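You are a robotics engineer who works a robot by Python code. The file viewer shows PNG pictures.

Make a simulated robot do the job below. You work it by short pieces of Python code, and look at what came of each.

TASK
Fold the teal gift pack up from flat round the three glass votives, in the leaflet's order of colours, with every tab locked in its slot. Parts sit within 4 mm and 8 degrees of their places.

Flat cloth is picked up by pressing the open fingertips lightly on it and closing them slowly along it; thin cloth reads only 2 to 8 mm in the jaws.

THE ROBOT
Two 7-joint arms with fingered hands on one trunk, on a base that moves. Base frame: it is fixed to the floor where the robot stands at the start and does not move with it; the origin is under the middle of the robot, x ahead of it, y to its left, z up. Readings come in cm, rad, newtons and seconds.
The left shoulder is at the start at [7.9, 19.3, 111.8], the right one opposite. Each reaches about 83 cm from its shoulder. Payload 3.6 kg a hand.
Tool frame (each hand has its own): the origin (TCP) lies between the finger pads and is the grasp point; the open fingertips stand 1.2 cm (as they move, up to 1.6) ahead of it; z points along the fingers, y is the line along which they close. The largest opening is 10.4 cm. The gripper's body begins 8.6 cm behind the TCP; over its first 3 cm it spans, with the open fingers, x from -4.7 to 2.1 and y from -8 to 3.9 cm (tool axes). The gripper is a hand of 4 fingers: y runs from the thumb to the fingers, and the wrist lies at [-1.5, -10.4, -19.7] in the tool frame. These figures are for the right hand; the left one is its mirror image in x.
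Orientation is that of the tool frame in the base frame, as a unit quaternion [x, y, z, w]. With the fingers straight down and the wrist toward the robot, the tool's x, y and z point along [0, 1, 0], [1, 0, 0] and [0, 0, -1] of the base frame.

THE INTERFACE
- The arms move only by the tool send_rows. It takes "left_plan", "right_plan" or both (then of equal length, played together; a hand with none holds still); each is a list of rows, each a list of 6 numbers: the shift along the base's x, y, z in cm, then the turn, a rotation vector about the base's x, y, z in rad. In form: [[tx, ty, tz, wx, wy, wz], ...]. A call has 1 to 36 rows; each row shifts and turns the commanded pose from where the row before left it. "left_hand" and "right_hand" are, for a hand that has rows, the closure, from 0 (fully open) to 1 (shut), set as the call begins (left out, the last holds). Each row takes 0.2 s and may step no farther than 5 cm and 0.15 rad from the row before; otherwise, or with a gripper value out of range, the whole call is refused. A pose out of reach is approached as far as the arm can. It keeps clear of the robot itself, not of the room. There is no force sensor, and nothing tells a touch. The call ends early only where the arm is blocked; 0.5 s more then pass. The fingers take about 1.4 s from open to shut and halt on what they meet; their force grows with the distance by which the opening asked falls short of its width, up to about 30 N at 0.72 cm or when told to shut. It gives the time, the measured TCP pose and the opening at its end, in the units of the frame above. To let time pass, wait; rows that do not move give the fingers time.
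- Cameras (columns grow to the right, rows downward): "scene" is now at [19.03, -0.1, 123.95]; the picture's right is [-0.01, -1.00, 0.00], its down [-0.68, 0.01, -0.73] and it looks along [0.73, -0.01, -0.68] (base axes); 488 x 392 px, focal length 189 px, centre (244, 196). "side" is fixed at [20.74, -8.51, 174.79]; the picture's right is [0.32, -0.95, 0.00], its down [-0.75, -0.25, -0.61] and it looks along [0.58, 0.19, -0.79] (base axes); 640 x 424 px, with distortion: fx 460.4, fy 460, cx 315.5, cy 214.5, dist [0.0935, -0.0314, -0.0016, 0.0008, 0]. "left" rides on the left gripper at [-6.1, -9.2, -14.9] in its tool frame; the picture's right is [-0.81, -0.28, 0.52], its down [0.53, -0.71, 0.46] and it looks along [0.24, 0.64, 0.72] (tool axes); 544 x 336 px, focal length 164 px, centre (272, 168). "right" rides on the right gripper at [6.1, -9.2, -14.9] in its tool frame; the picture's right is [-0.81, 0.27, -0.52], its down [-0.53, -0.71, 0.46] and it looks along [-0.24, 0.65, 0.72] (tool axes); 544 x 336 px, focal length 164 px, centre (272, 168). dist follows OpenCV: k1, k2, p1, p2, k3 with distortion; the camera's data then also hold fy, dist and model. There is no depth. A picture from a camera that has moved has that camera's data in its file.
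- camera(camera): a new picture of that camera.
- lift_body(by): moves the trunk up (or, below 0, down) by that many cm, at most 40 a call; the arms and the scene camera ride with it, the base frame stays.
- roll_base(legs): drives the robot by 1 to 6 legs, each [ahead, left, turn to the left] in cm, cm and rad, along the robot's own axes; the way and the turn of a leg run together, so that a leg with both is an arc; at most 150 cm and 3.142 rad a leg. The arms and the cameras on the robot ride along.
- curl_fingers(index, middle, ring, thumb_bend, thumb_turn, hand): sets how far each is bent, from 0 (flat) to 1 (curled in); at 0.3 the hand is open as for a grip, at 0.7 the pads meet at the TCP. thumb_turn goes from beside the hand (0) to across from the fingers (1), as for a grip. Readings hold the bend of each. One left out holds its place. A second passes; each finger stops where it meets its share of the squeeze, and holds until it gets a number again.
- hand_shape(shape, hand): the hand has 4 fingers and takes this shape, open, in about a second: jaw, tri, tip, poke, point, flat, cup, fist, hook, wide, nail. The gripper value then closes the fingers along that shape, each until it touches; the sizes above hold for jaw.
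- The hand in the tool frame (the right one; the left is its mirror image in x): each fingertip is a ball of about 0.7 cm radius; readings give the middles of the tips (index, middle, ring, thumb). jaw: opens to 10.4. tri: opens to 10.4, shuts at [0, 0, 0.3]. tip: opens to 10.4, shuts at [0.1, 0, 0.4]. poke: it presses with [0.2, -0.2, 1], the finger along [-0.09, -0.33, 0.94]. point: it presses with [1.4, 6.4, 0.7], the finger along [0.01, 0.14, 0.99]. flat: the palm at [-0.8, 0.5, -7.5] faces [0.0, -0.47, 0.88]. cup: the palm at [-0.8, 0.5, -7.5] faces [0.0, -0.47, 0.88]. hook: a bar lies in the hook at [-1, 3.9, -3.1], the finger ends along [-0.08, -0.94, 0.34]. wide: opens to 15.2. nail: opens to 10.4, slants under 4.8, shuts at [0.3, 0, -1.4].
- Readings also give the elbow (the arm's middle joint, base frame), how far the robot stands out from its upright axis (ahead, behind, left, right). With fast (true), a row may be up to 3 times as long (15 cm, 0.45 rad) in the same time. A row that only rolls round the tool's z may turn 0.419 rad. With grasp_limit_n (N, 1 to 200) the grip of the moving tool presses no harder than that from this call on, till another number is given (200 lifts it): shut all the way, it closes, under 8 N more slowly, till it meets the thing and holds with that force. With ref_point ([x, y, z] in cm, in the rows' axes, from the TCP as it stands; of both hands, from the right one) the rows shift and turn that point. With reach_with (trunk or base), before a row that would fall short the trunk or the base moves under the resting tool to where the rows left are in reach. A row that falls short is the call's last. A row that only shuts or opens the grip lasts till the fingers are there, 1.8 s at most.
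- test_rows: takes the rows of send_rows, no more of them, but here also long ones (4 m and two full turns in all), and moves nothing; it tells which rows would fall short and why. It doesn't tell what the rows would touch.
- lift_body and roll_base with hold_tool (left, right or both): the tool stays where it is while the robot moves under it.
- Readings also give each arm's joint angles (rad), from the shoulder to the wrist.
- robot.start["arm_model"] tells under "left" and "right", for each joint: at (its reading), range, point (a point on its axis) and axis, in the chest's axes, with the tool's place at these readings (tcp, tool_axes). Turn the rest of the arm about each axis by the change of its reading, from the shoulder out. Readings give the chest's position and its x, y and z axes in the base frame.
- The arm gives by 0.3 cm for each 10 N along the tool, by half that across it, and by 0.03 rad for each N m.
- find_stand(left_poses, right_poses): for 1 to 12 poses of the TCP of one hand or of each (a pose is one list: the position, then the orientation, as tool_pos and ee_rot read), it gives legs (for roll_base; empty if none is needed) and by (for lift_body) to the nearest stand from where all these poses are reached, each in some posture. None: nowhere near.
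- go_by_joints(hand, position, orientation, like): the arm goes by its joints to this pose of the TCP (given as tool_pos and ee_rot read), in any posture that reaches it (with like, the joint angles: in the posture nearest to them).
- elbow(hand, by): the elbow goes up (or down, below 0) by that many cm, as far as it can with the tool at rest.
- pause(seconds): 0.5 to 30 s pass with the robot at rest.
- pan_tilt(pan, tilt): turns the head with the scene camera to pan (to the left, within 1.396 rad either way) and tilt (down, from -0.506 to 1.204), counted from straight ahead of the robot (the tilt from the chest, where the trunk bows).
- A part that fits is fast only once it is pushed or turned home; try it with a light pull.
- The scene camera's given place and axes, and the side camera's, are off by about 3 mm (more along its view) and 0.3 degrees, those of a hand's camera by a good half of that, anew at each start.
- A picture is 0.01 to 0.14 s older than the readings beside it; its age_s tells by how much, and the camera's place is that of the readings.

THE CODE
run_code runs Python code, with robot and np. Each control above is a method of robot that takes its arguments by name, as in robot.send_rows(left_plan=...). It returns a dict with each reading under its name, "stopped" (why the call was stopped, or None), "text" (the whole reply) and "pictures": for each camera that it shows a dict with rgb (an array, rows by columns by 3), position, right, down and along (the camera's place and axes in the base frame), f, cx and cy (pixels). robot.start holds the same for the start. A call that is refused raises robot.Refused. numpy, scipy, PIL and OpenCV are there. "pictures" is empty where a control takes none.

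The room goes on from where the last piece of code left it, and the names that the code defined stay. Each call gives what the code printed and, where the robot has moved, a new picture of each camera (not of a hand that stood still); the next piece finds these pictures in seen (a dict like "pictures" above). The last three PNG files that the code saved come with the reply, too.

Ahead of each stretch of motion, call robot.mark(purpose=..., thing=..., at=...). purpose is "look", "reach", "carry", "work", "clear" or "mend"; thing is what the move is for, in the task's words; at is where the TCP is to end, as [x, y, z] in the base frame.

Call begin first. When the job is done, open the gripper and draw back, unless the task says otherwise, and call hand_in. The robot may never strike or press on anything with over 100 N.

Request:
begin()

```text
The code runs in /workdir/runs/start0.
t: 0.0
left_tool_pos: [54.02, 26.22, 110.82]
left_ee_rot: [0.707, 0.707, 0.0, 0.0]
left_gripper_width: 10.37
left_shape: jaw
left_bend: [0.3, 0.3, 0.3, 0.3, 0.97]
left_fingertips: [[-0.59, 5.76, 0.38], [1.12, 5.89, 0.36], [2.81, 6.03, 0.1], [0.03, -5.88, 0.15]]
left_joint angles: [1.827, 0.77, -0.452, 1.834, 1.004, -2.011, 0.565]
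left_elbow: [30.88, 40.32, 107.66]
right_tool_pos: [43.48, -21.4, 113.8]
right_ee_rot: [0.707, 0.707, 0.0, 0.0]
right_gripper_width: 10.35
right_shape: jaw
right_bend: [0.3, 0.3, 0.3, 0.3, 0.97]
right_fingertips: [[0.61, 5.81, 0.27], [-1.15, 5.92, 0.39], [-2.77, 5.87, -0.01], [-0.06, -5.96, 0.34]]
right_joint angles: [2.14, 0.962, -0.724, 2.162, -1.705, 2.011, -2.121]
right_elbow: [27.17, -43.39, 114.41]
trunk travel left (down, up): [-35.0, 18.6]
robot x, y, heading: [-0.2, -0.01, 0.003]
stands out: [61.6, 27.3, 47.9, 51.4]
chest position: [6.18, -0.06, 112.78]
chest axes: [[0.8515, 0.0, -0.5243], [0.0, 1.0, 0.0], [0.5243, 0.0, 0.8515]]
head pan, tilt: [-0.012, 0.752]
at 0 s; pictures: scene, right, left, side
```

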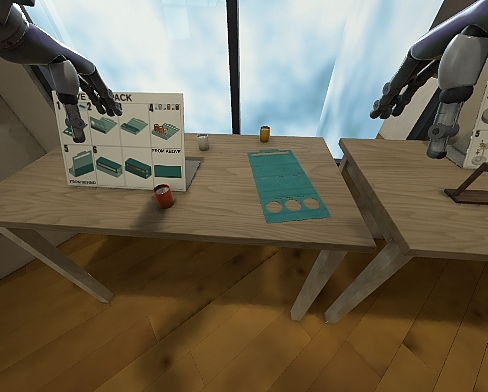

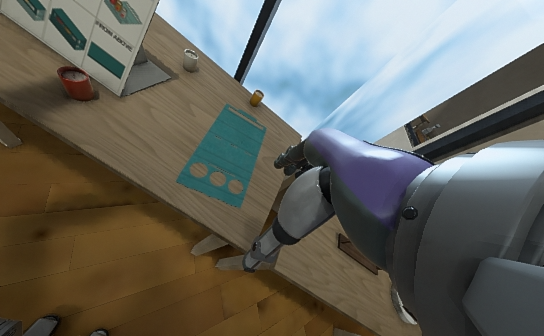

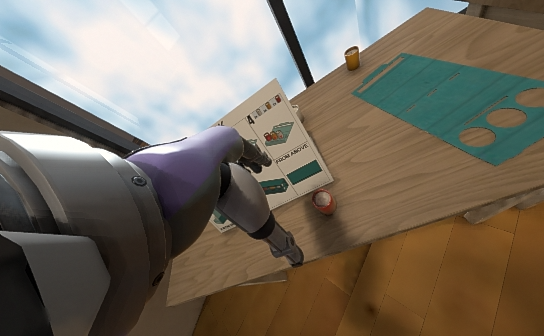

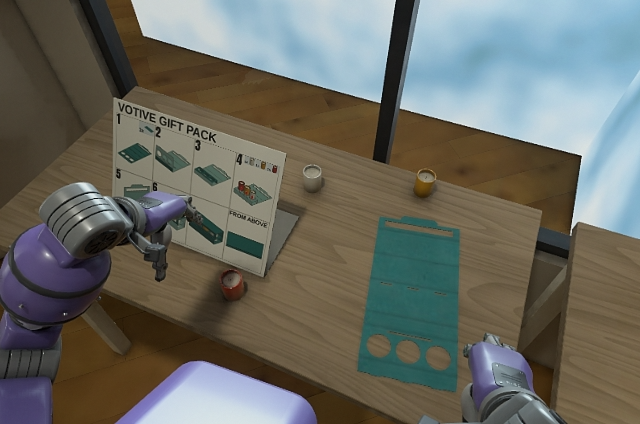

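```python
from PIL import Image
import numpy as np, cv2
P=robot.start['pictures']
for k,v in P.items():
    print(k, {a:(b if a!='rgb' else b.shape) for a,b in v.items()})
def up(img,box,s,name):
    x0,y0,x1,y1=box
    im=Image.fromarray(img[y0:y1,x0:x1]).resize(((x1-x0)*s,(y1-y0)*s),Image.LANCZOS)
    im.save(name)
up(P['side']['rgb'],(100,85,310,290),6,'a.png')
up(P['scene']['rgb'],(45,80,215,215),7,'b.png')
up(P['side']['rgb'],(340,200,480,400),6,'c.png')
print(robot.start['arm_model'])
print(robot.start['text'])
```

```text
scene {'position': array([ 1.9030e+01, -1.0000e-01,  1.2395e+02]), 'right': array([-0.0125, -0.9999,  0.    ]), 'down': array([-0.6829,  0.0085, -0.7304]), 'along': array([ 0.7304, -0.0091, -0.683 ]), 'f': 189.1, 'cx': 244.0, 'cy': 196.0, 'age_s': 0.041, 'rgb': (392, 488, 3)}
right {'position': array([ 34.36, -15.31, 128.64]), 'right': array([ 0.2739, -0.8101,  0.5185]), 'down': array([-0.7131, -0.5327, -0.4556]), 'along': array([ 0.6453, -0.2449, -0.7236]), 'f': 164.1, 'cx': 272.0, 'cy': 168.0, 'age_s': 0.043, 'rgb': (336, 544, 3)}
left {'position': array([ 44.87,  20.29, 125.68]), 'right': array([-0.2746, -0.8109, -0.5167]), 'down': array([-0.713 ,  0.5323, -0.4565]), 'along': array([ 0.6453,  0.243 , -0.7243]), 'f': 164.1, 'cx': 272.0, 'cy': 168.0, 'age_s': 0.045, 'rgb': (336, 544, 3)}
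side {'position': array([ 20.74,  -8.51, 174.79]), 'right': array([ 0.315 , -0.9491,  0.    ]), 'down': array([-0.7536, -0.2502, -0.6078]), 'along': array([ 0.5769,  0.1915, -0.7941]), 'f': 460.4, 'cx': 315.5, 'cy': 214.5, 'fy': 460.0, 'dist': array([ 0.0935, -0.0314, -0.0016,  0.0008,  0.    ]), 'model': 'radial', 'age_s': 0.043, 'rgb': (424, 640, 3)}
{'left': {'at': [1.82684, 0.76934, -0.45221, 1.83486, 1.00304, -2.0101, 0.56496], 'range': [[-1.15192, 2.96706], [-0.40143, 2.56563], [-2.56563, 2.56563], [0.03491, 2.51327], [-2.86234, 2.86234], [-2.00713, 2.00713], [-3.00197, 3.00197]], 'point': [[2.0, 12.46, 0.0], [2.0, 19.26, 0.0], [8.5, 25.77, 1.7], [23.87, 40.05, 8.44], [24.8, 37.31, 17.66], [22.5, 27.82, 34.64], [27.62, 27.82, 32.63]], 'axis': [[0.0, -1.0, 0.0], [-0.2533, 0.0, 0.9674], [-0.6949, -0.6957, -0.1819], [0.716, -0.6461, -0.2642], [0.1174, 0.4845, -0.8669], [-0.1951, -0.8446, -0.4985], [-0.9312, 0.0, 0.3645]], 'slides': [False, False, False, False, False, False, False], 'tcp': [41.74, 26.32, 23.32], 'tool_axes': [[0.0, 1.0, 0.0], [0.8515, 0.0, 0.5243], [0.5243, 0.0, -0.8515]]}, 'right': {'at': [2.13925, 0.96133, -0.72379, 2.16264, -1.70449, 2.00992, -2.1204], 'range': [[-1.15192, 2.96706], [-0.40143, 2.56563], [-2.56563, 2.56563], [0.03491, 2.51327], [-2.86234, 2.86234], [-2.00713, 2.00713], [-3.00197, 3.00197]], 'point': [[2.0, -12.46, 0.0], [2.0, -19.26, 0.0], [6.52, -26.94, 2.88], [17.21, -43.74, 12.31], [16.4, -37.99, 20.04], [12.01, -22.87, 31.68], [17.13, -22.87, 29.68]], 'axis': [[0.0, -1.0, 0.0], [0.5383, 0.0, -0.8428], [0.4824, -0.82, 0.3081], [-0.8743, -0.4289, 0.2273], [-0.2241, 0.772, 0.5948], [-0.3102, 0.522, -0.7945], [0.9315, -0.0001, -0.3637]], 'slides': [False, False, False, False, False, False, False], 'tcp': [31.25, -21.38, 20.38], 'tool_axes':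 [[0.0, 1.0, -0.0003], [0.8511, 0.0002, 0.5251], [0.5251, -0.0002, -0.8511]]}}
t: 0.0
left_tool_pos: [54.02, 26.22, 110.82]
left_ee_rot: [0.707, 0.707, 0.0, 0.0]
left_gripper_width: 10.37
left_shape: jaw
left_bend: [0.3, 0.3, 0.3, 0.3, 0.97]
left_fingertips: [[-0.59, 5.76, 0.38], [1.12, 5.89, 0.36], [2.81, 6.03, 0.1], [0.03, -5.88, 0.15]]
left_joint angles: [1.827, 0.77, -0.452, 1.834, 1.004, -2.011, 0.565]
left_elbow: [30.88, 40.32, 107.66]
right_tool_pos: [43.48, -21.4, 113.8]
right_ee_rot: [0.707, 0.707, 0.0, 0.0]
right_gripper_width: 10.35
right_shape: jaw
right_bend: [0.3, 0.3, 0.3, 0.3, 0.97]
right_fingertips: [[0.61, 5.81, 0.27], [-1.15, 5.92, 0.39], [-2.77, 5.87, -0.01], [-0.06, -5.96, 0.34]]
right_joint angles: [2.14, 0.962, -0.724, 2.162, -1.705, 2.011, -2.121]
right_elbow: [27.17, -43.39, 114.41]
trunk travel left (down, up): [-35.0, 18.6]
robot x, y, heading: [-0.2, -0.01, 0.003]
stands out: [61.6, 27.3, 47.9, 51.4]
chest position: [6.18, -0.06, 112.78]
chest axes: [[0.8515, 0.0, -0.5243], [0.0, 1.0, 0.0], [0.5243, 0.0, 0.8515]]
head pan, tilt: [-0.012, 0.752]
at 0 s; pictures: a.png, b.png, c.png
```

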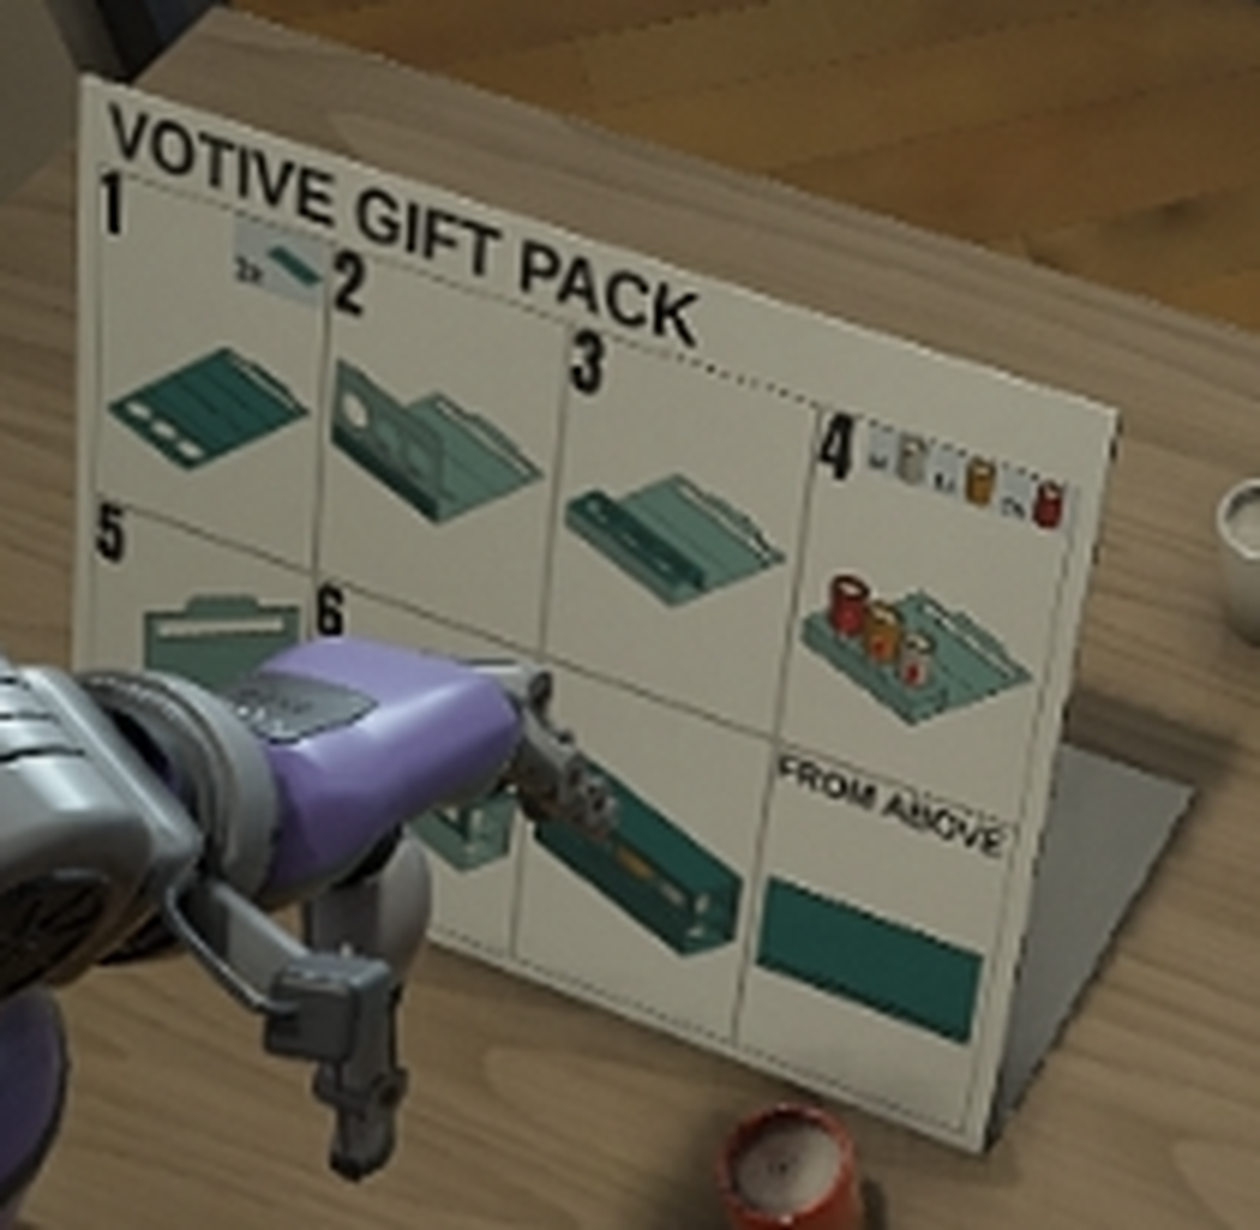

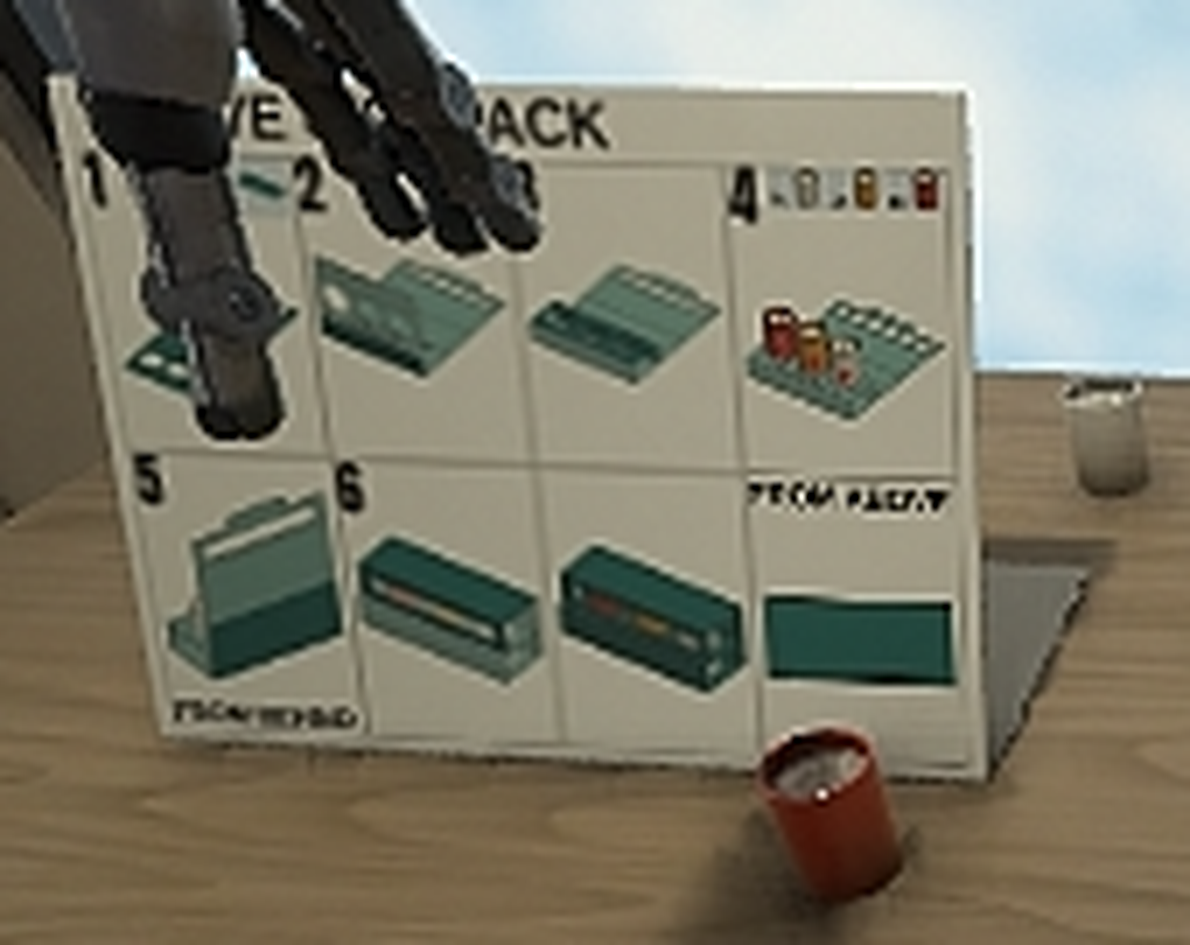

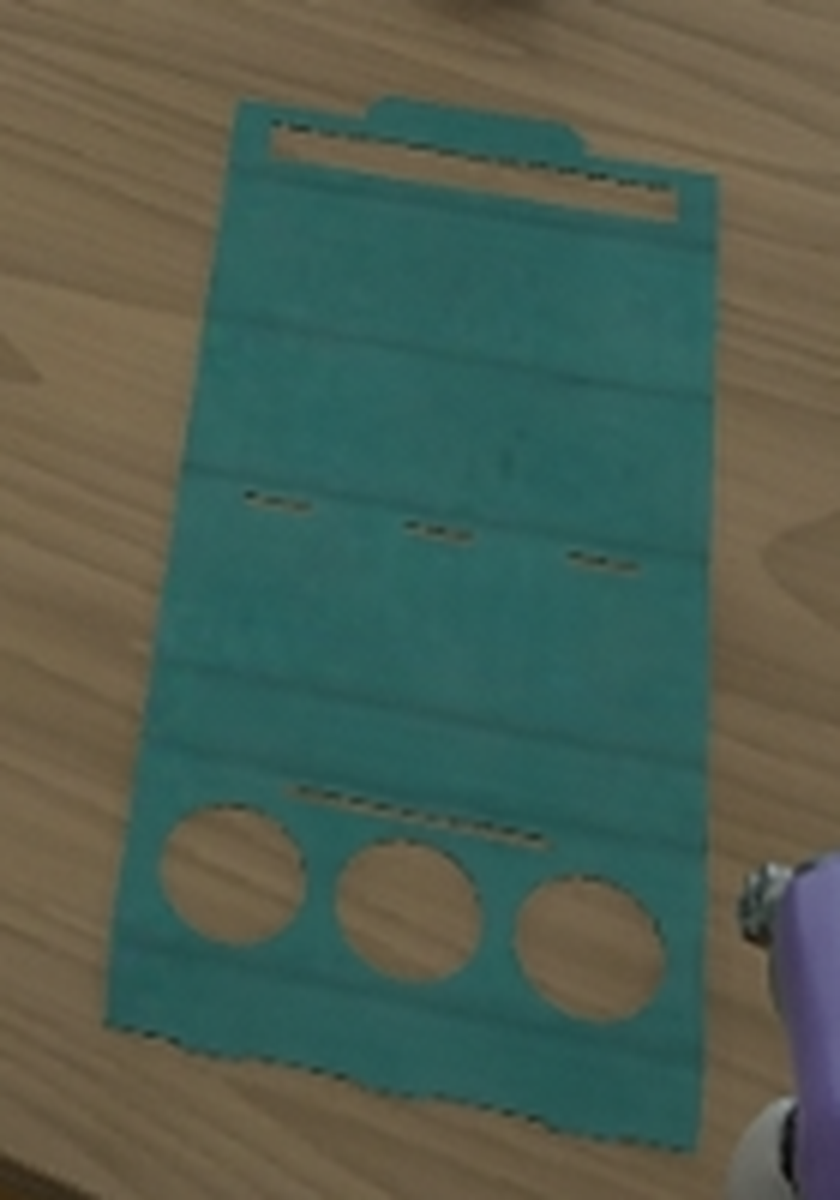

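```python
from scipy.spatial.transform import Rotation as Rot
from scipy.optimize import least_squares
np.set_printoptions(precision=3,suppress=True,linewidth=150)
def ray(c,u,v):
    if 'dist' in c:
        K=np.array([[c['f'],0,c['cx']],[0,c['fy'],c['cy']],[0,0,1]])
        x,y=cv2.undistortPoints(np.array([[[u,v]]],float),K,np.array(c['dist']))[0,0]
    else:
        x=(u-c['cx'])/c['f'];y=(v-c['cy'])/c['f']
    d=np.array(c['along'])+x*np.array(c['right'])+y*np.array(c['down'])
    return np.array(c['position'],float),d/np.linalg.norm(d)
def proj(c,p):
    p=np.array(p,float); d=p-np.array(c['position'])
    z=d@np.array(c['along']); x=d@np.array(c['right'])/z; y=d@np.array(c['down'])/z
    if 'dist' in c:
        k1,k2,p1,p2,k3=c['dist']; r2=x*x+y*y; s=1+k1*r2+k2*r2*r2+k3*r2**3
        x,y=x*s+2*p1*x*y+p2*(r2+2*x*x), y*s+p1*(r2+2*y*y)+2*p2*x*y
        return np.stack([c['cx']+c['f']*x,c['cy']+c['fy']*y],-1)
    return np.stack([c['cx']+c['f']*x,c['cy']+c['f']*y],-1)
def onz(c,u,v,z):
    o,d=ray(c,u,v); return o+d*(z-o[2])/d[2]
def tri(obs):
    A=np.zeros((3,3));b=np.zeros(3)
    for c,u,v in obs:
        o,d=ray(c,u,v);M=np.eye(3)-np.outer(d,d);A+=M;b+=M@o
    p=np.linalg.solve(A,b)
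    return p,[np.round(proj(c,p)-[u,v],1) for c,u,v in obs]
def holes(c,box):
    x0,y0,x1,y1=box
    im=c['rgb'][y0:y1,x0:x1].astype(float)
    s=8
    im=cv2.resize(im,None,fx=s,fy=s,interpolation=cv2.INTER_CUBIC)
    t=(im[...,1]-im[...,0])/(im[...,1]+im[...,0]+1)
    m=(t>0.1).astype(np.uint8)
    cs,h=cv2.findContours(m,cv2.RETR_CCOMP,cv2.CHAIN_APPROX_NONE)
    out=[]
    for k,hh in zip(cs,h[0]):
        a=cv2.contourArea(k)/s/s
        if a>25:
            pts=(k[:,0,:]+0.5)/s-0.5+[x0,y0]
            out.append((hh[3]>=0,a,pts))
    return out
H={}
for k,b in dict(side=(340,200,480,400),scene=(235,140,345,230),right=(165,95,280,220),left=(340,40,544,180)).items():
    H[k]=holes(P[k],b)
    for inn,a,pts in H[k]: print(k,inn,round(a),pts.mean(0))
up(P['right']['rgb'],(165,85,280,220),8,'a.png')
up(P['left']['rgb'],(335,35,544,180),6,'b.png')
up(P['scene']['rgb'],(235,115,345,230),9,'c.png')
```

```text
side False 14718 [413.216 304.44 ]
side True 474 [437.72  357.585]
side True 457 [407.686 351.214]
side True 443 [378.329 345.224]
side True 398 [418.592 228.502]
scene False 3760 [284.039 187.782]
scene True 147 [273.672 206.504]
scene True 145 [292.556 204.709]
scene True 141 [311.149 202.925]
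scene False 50 [268.507 150.569]
right False 73 [246.854 115.314]
right False 5056 [225.538 157.529]
right True 172 [235.131 186.26 ]
right True 191 [217.406 178.286]
right True 214 [198.246 169.606]
right False 60 [274.097  97.156]
left False 12157 [449.973  97.317]
left True 597 [476.857 136.579]
left True 652 [506.036 117.382]
left True 108 [485.267 110.196]
at 0 s; pictures: a.png, b.png, c.png
```

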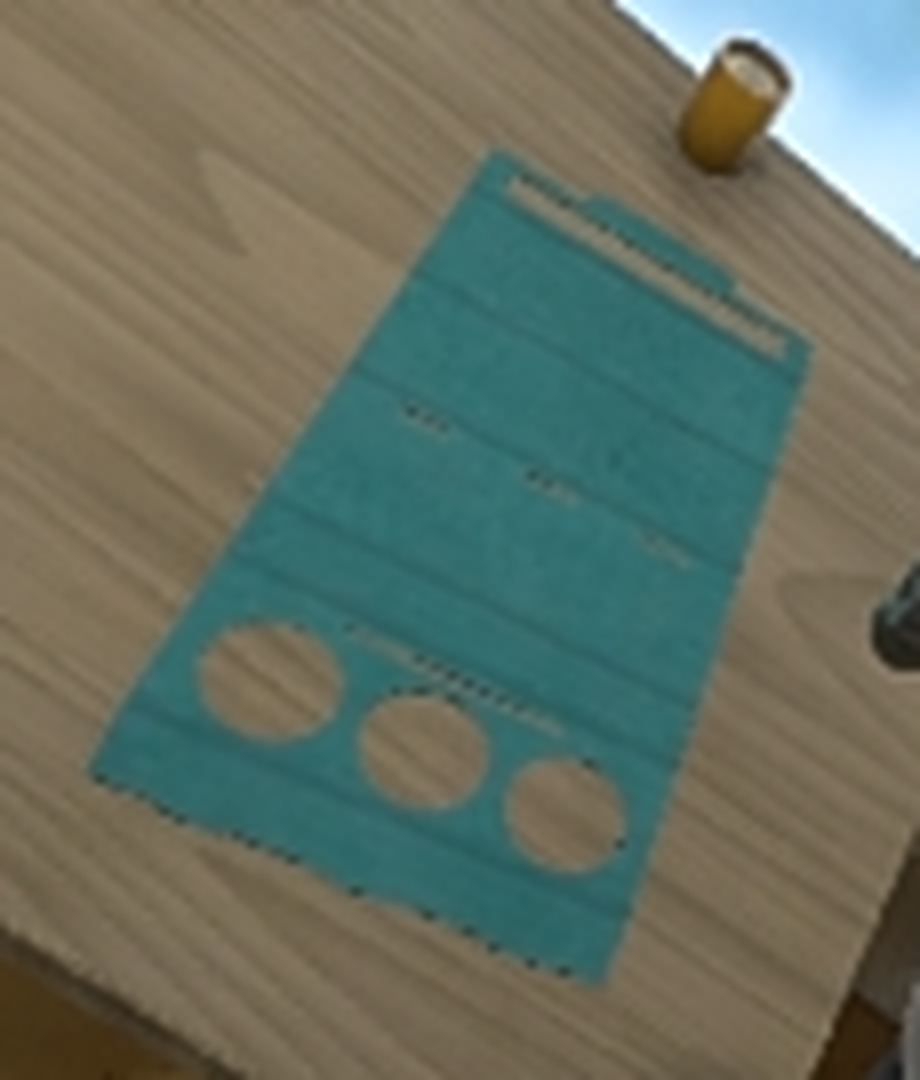

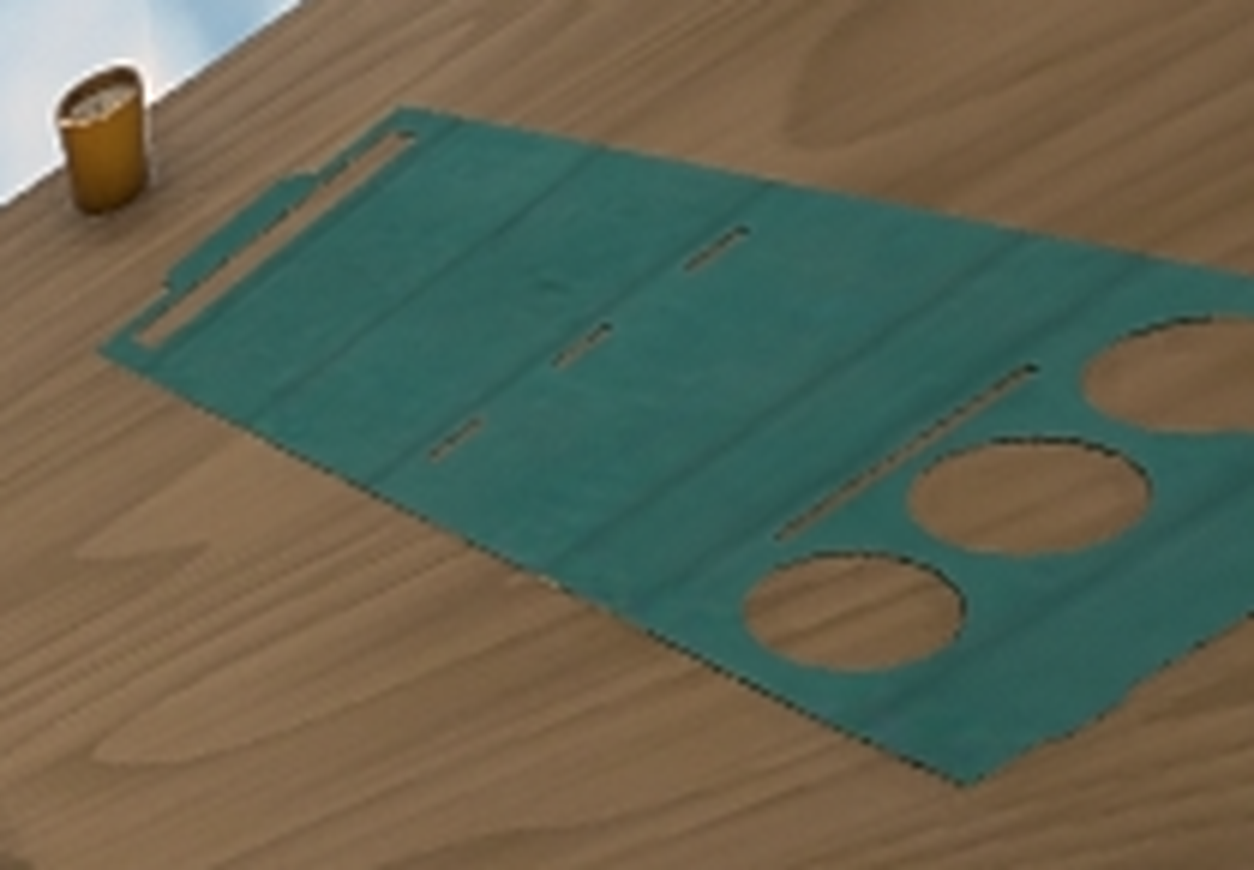

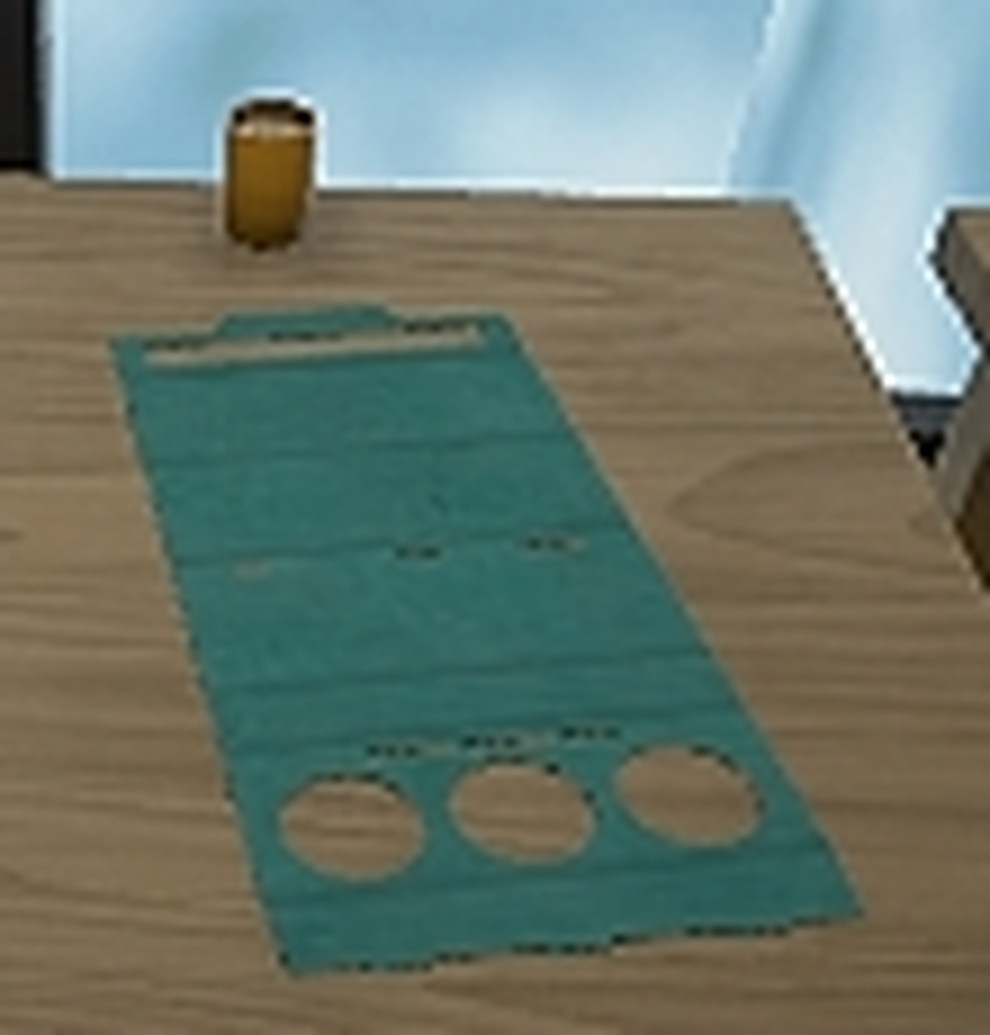

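```python
h1=tri([(P['side'],378.33,345.22),(P['scene'],273.67,206.5),(P['right'],198.25,169.6),(P['left'],476.86,136.58)])
h2=tri([(P['side'],407.69,351.2),(P['scene'],292.56,204.7),(P['right'],217.4,178.29),(P['left'],506.04,117.38)])
h3=tri([(P['side'],437.72,357.585),(P['scene'],311.15,202.9),(P['right'],235.13,186.26)])
print(h1,h2,h3,sep='\n')
def ortho(c,z,xr,yr,s):
    xs=np.arange(xr[1],xr[0],-1/s);ys=np.arange(yr[1],yr[0],-1/s)
    X,Y=np.meshgrid(xs,ys,indexing='ij')
    uv=proj(c,np.stack([X,Y,np.full_like(X,z)],-1)).astype(np.float32)
    return cv2.remap(c['rgb'],uv[...,0],uv[...,1],cv2.INTER_CUBIC)
z=np.mean([h1[0][2],h2[0][2],h3[0][2]]);print(z)
ims=[ortho(P[k],z,(50,115),(-35,5),14) for k in ['side','left','right']]
Image.fromarray(np.hstack(ims)).save('a.png')
Image.fromarray(ortho(P['side'],z,(40,130),(-55,75),9)).save('b.png')
```

```text
(array([59.881, -9.628, 81.403]), [array([1.6, 1.6]), array([-0.8, -0.6]), array([ 0.1, -0.6]), array([-0.2,  0.9])])
(array([ 60.573, -15.651,  81.431]), [array([1.8, 1.7]), array([-0.8, -0.6]), array([ 0. , -0.7]), array([-0. ,  0.9])])
(array([ 61.194, -21.639,  81.449]), [array([1.8, 1.9]), array([-1. , -0.4]), array([-0.2, -0.5])])
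81.42758271765247
at 0 s; pictures: a.png, b.png
```

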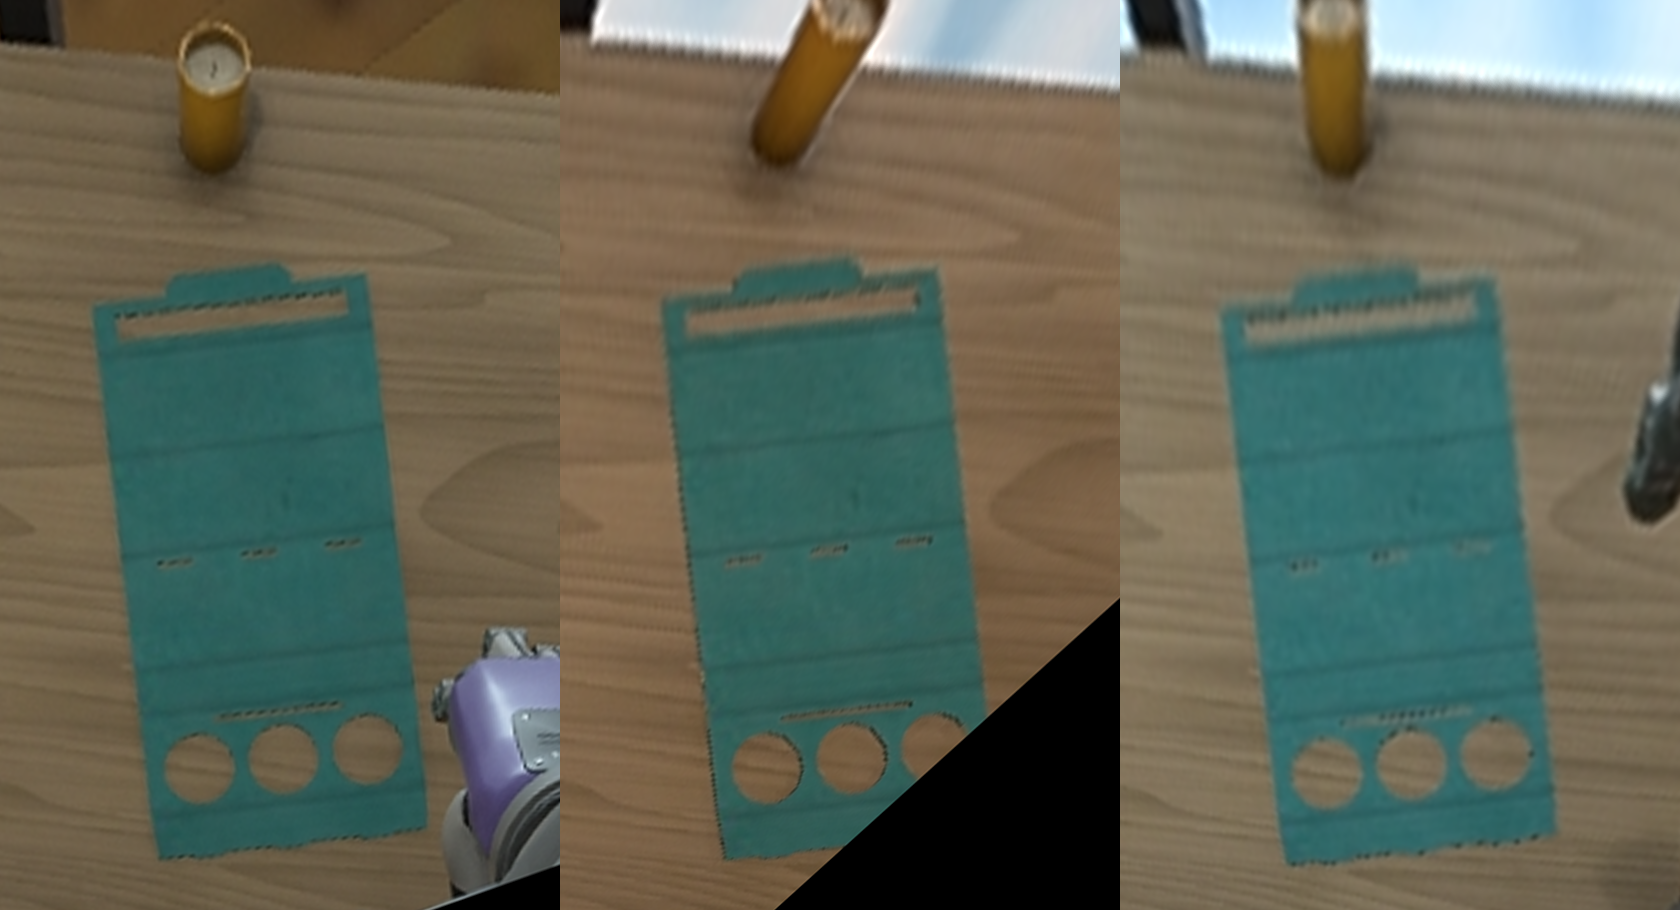

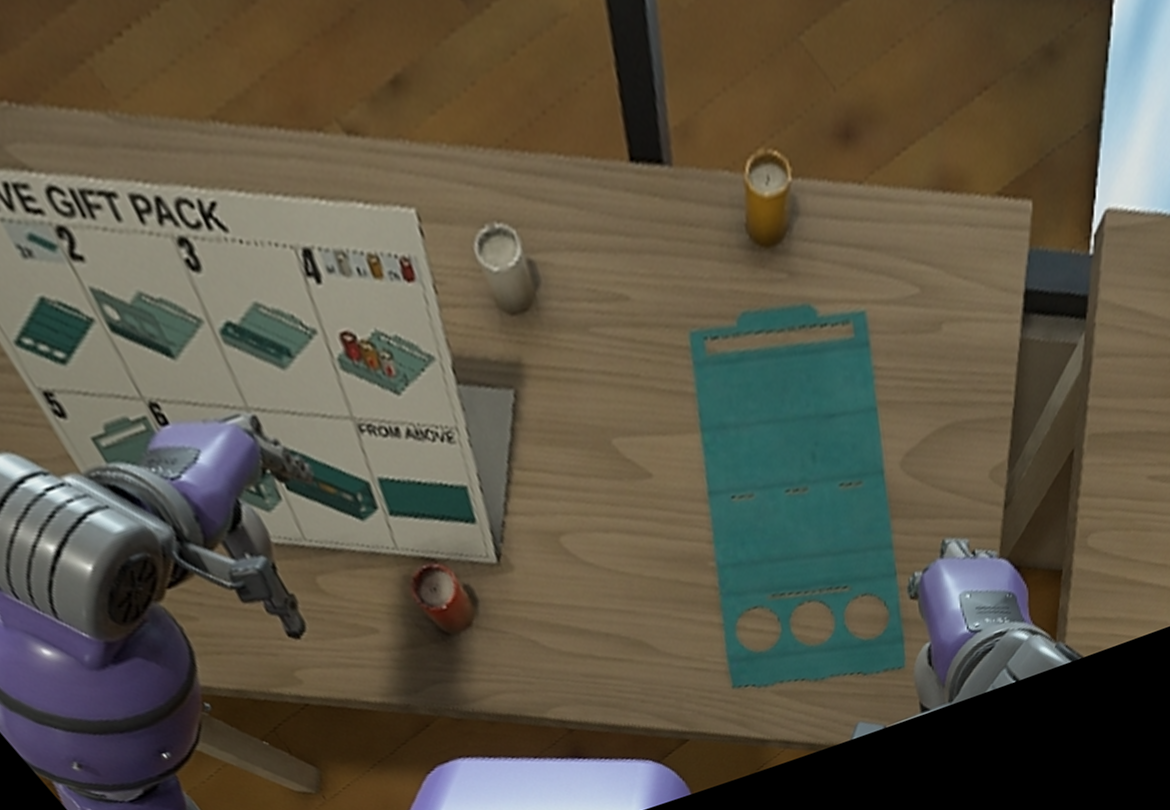

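```python
def avgpic(name,n=8):
    ims=[]
    for i in range(n):
        r=robot.camera(camera=name); c=r['pictures'][name]; ims.append(c['rgb'].astype(float))
    c=dict(c); c['rgb']=np.clip(np.mean(ims,0),0,255).astype(np.uint8); 
    return c
A={k:avgpic(k) for k in ['side','scene','left','right']}
def rect(c,O,e1,e2,r1,r2,s):
    # rows: e1 from r1[1] down to r1[0]; cols: e2 from r2[1] to r2[0]
    a=np.arange(r1[1],r1[0],-1/s);b=np.arange(r2[1],r2[0],-1/s)
    X,Y=np.meshgrid(a,b,indexing='ij')
    pts=np.array(O)+X[...,None]*np.array(e1)+Y[...,None]*np.array(e2)
    uv=proj(c,pts).astype(np.float32)
    return cv2.remap(c['rgb'],uv[...,0],uv[...,1],cv2.INTER_CUBIC)
th=np.radians(6.4)
eu=np.array([np.cos(th),np.sin(th),0]);ev=np.array([-np.sin(th),np.cos(th),0]);ez=np.array([0,0,1.])
O=onz(A['side'],407.69,351.2,81.43);print(O)
def grid(im,r1,r2,s,step=1,col=(255,255,0)):
    im=im.copy()
    for a in np.arange(np.ceil(r1[0]),r1[1],step):
        y=int(round((r1[1]-a)*s)); cv2.line(im,(0,y),(12,y),col,1); cv2.putText(im,'%g'%a,(14,y+4),0,0.4,col,1)
    for b in np.arange(np.ceil(r2[0]),r2[1],step):
        x=int(round((r2[1]-b)*s)); cv2.line(im,(x,0),(x,12),col,1); cv2.putText(im,'%g'%b,(x-6,24),0,0.4,col,1)
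    return im
s=30;r1=(-8,38);r2=(-12,12)
im=rect(A['side'],O,eu,ev,r1,r2,s)
Ol=onz(A['left'],506.04,117.38,81.43)
im2=rect(A['left'],Ol,eu,ev,r1,r2,s)
Image.fromarray(np.hstack([grid(cv2.convertScaleAbs(i,alpha=1.6),r1,r2,s) for i in (im,im2)])).save('a.png')
up(A['side']['rgb'],(150,125,285,270),9,'b.png')
up(A['left']['rgb'],(235,80,340,210),9,'c.png')
```

```text
[ 60.805 -15.234  81.43 ]
at 0 s; pictures: a.png, b.png, c.png
```

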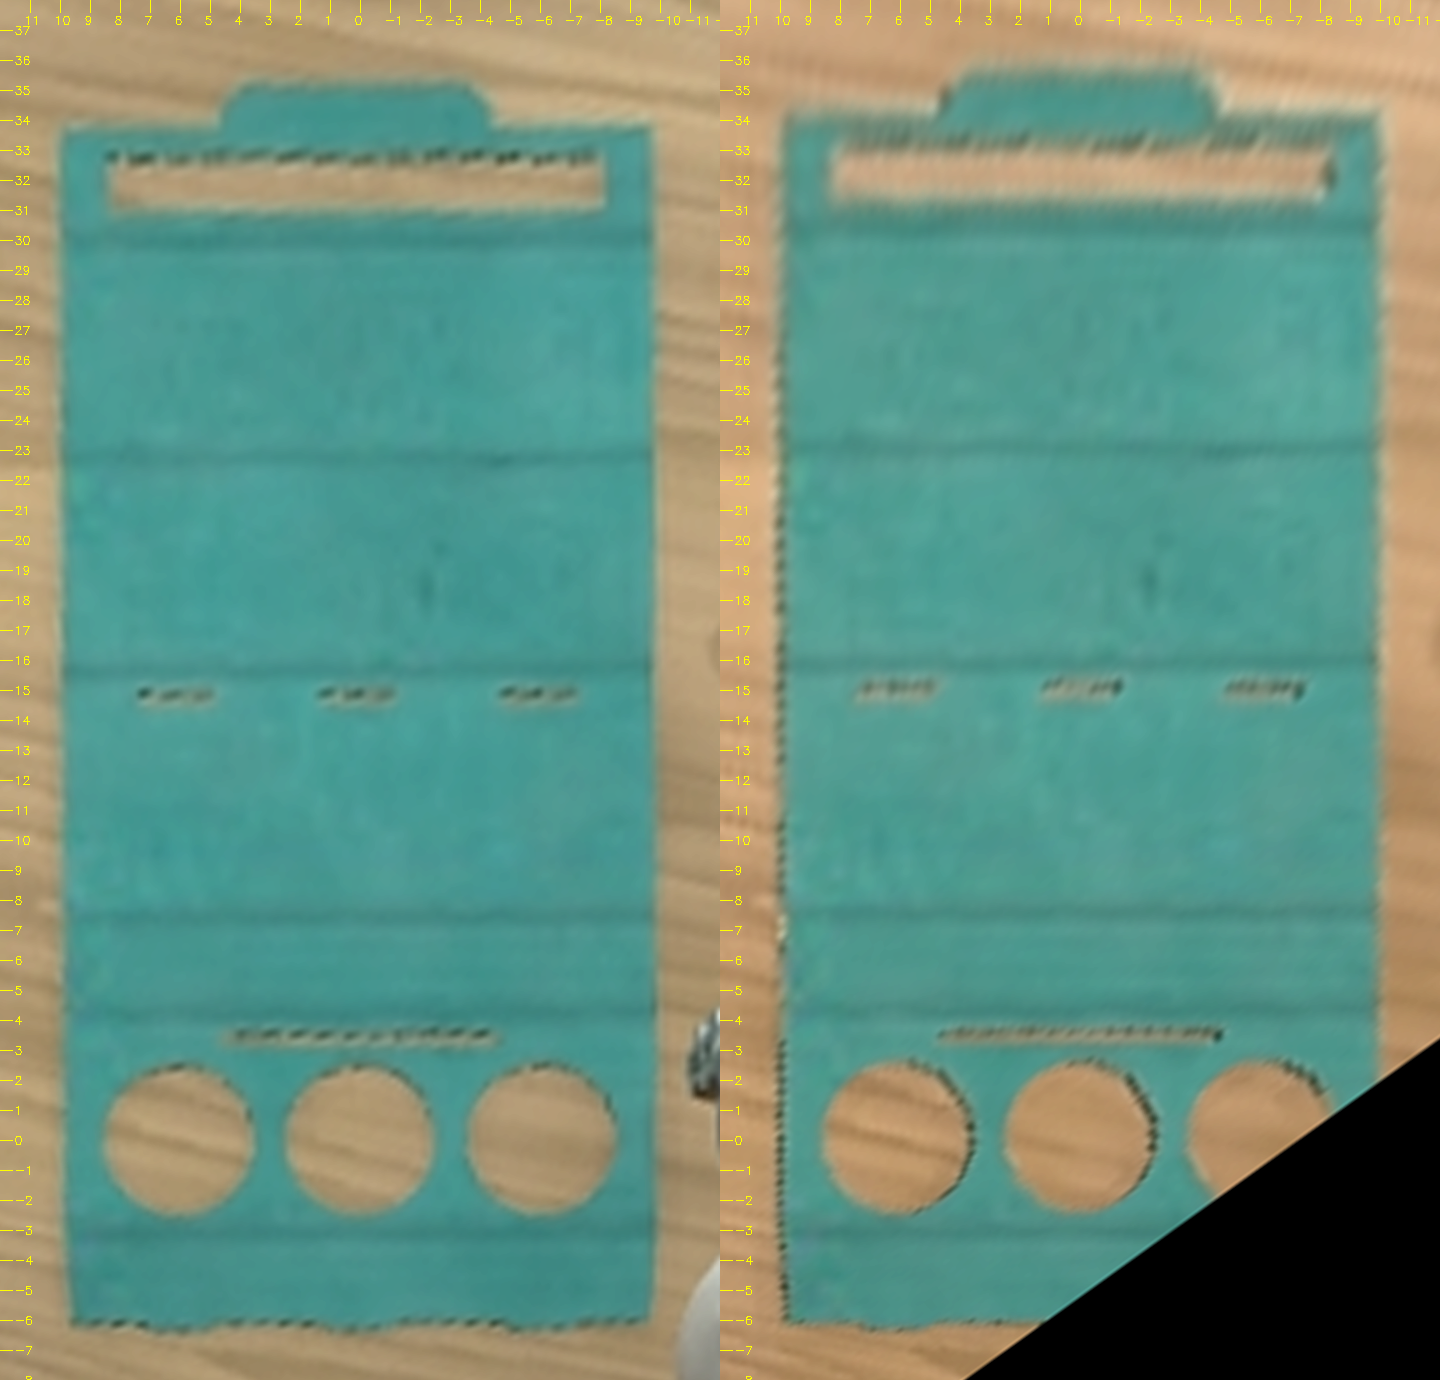

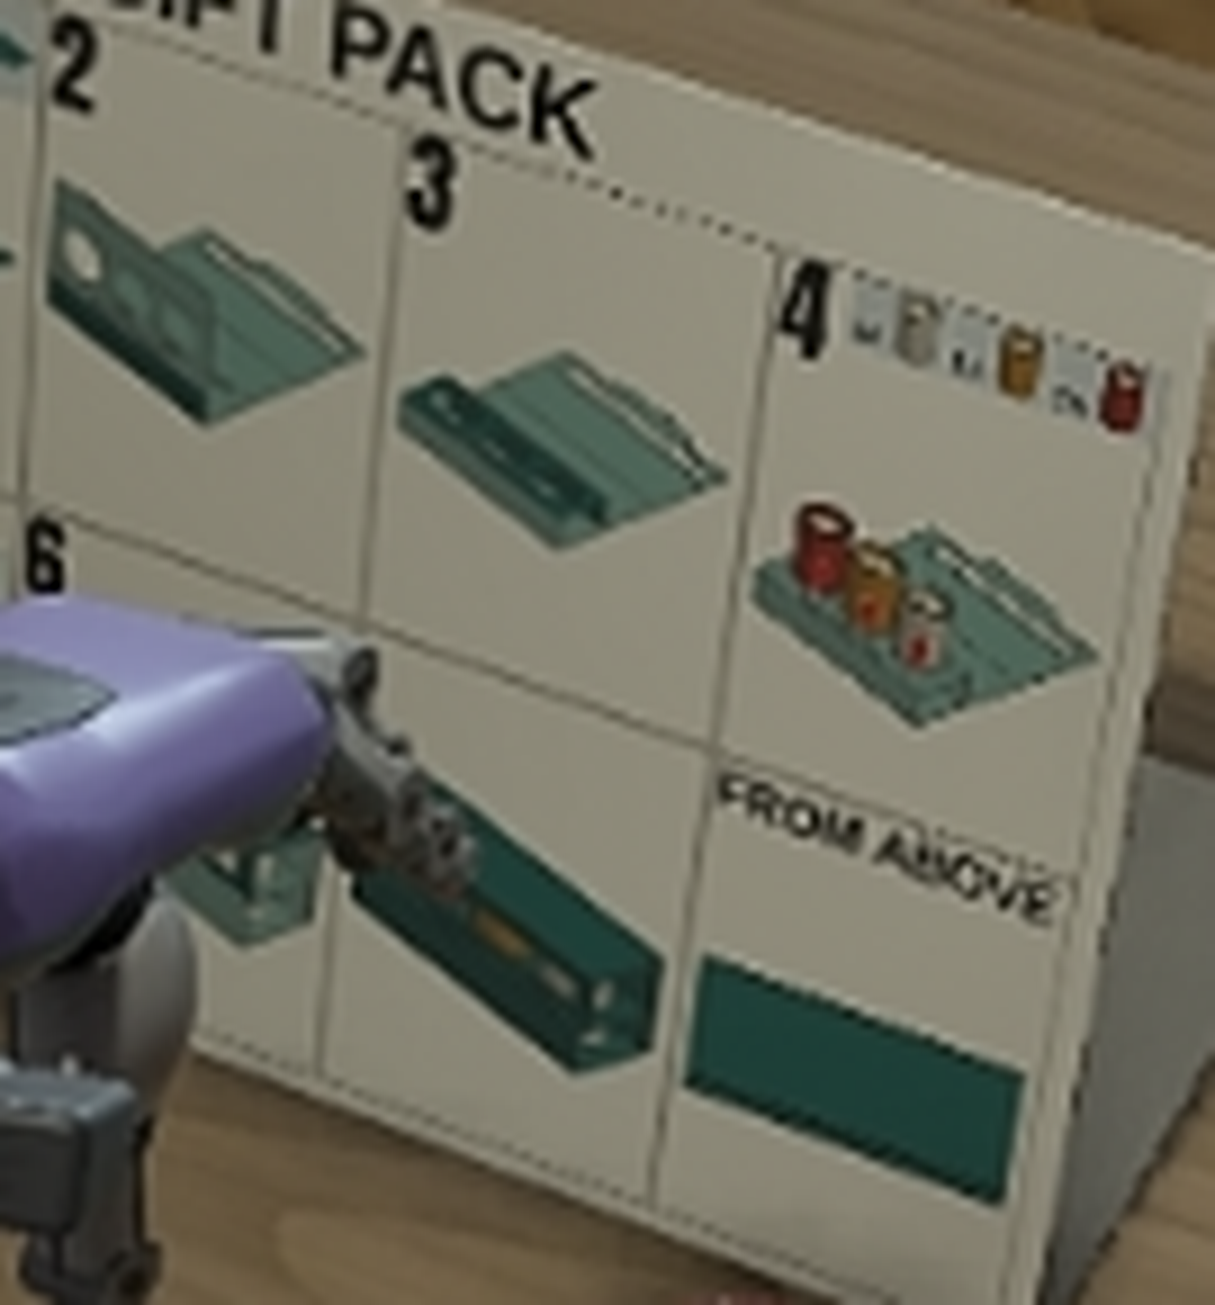

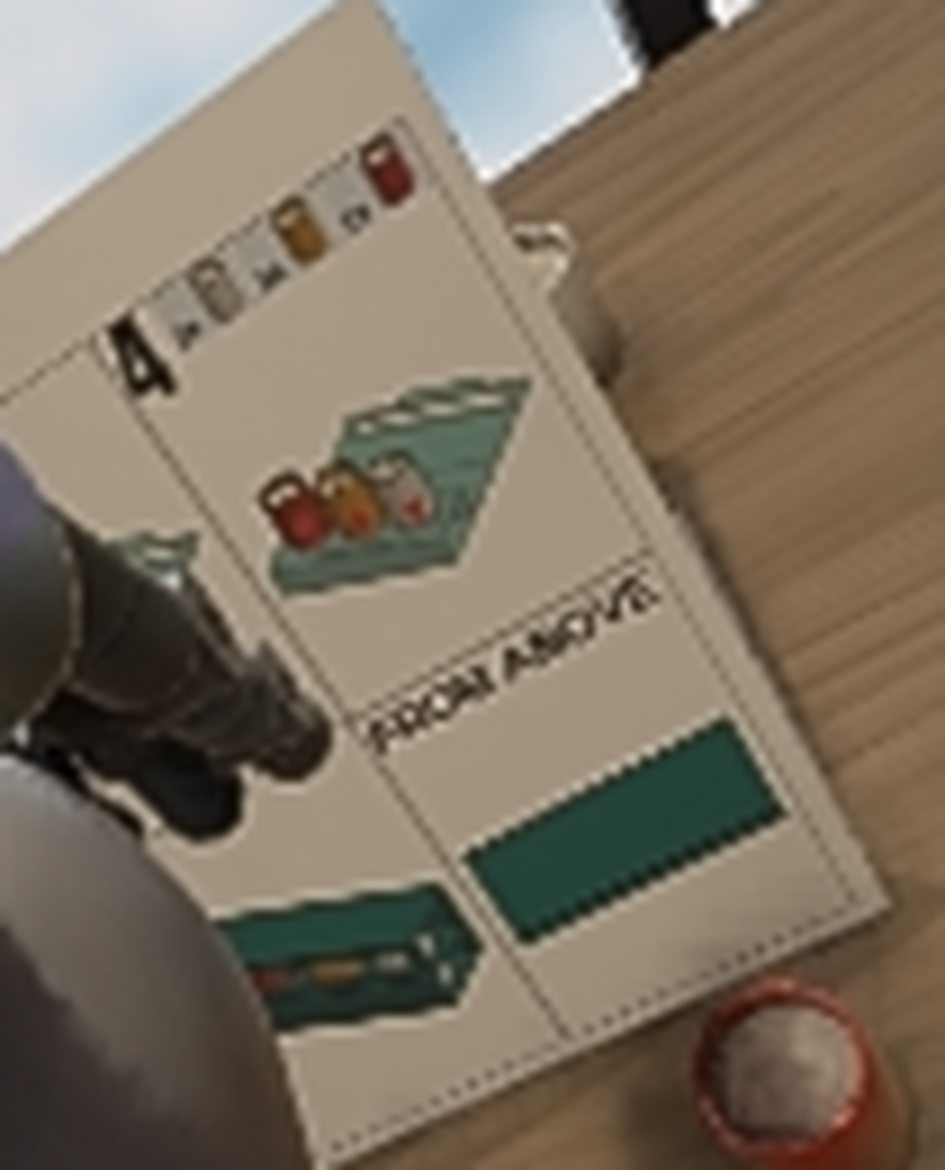

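```python
ZT=81.3
s=14
ims=[grid(cv2.convertScaleAbs(ortho(A[k],ZT,(40,72),(-45,40),s),alpha=1.4),(40,72),(-45,40),s,step=2) for k in ['side','scene','right']]
Image.fromarray(np.vstack(ims)).save('a.png')
def crop(c,ctr,h,s):
    x0,y0=int(ctr[0]-h),int(ctr[1]-h)
    im=cv2.resize(c['rgb'][y0:y0+2*h,x0:x0+2*h],None,fx=s,fy=s,interpolation=cv2.INTER_CUBIC)
    return im,(x0,y0)
rows=[]
for k,cs in dict(side=[(232,284),(312,178),(425,182)],scene=[(164,197),(203,143),(265,134)],right=[(76,83),(190,60),(257,97)]).items():
    rows.append(np.hstack([crop(A[k],c,22,10)[0] for c in cs]))
Image.fromarray(np.vstack(rows)).save('b.png')
```

```text
at 0 s; pictures: a.png, b.png
```

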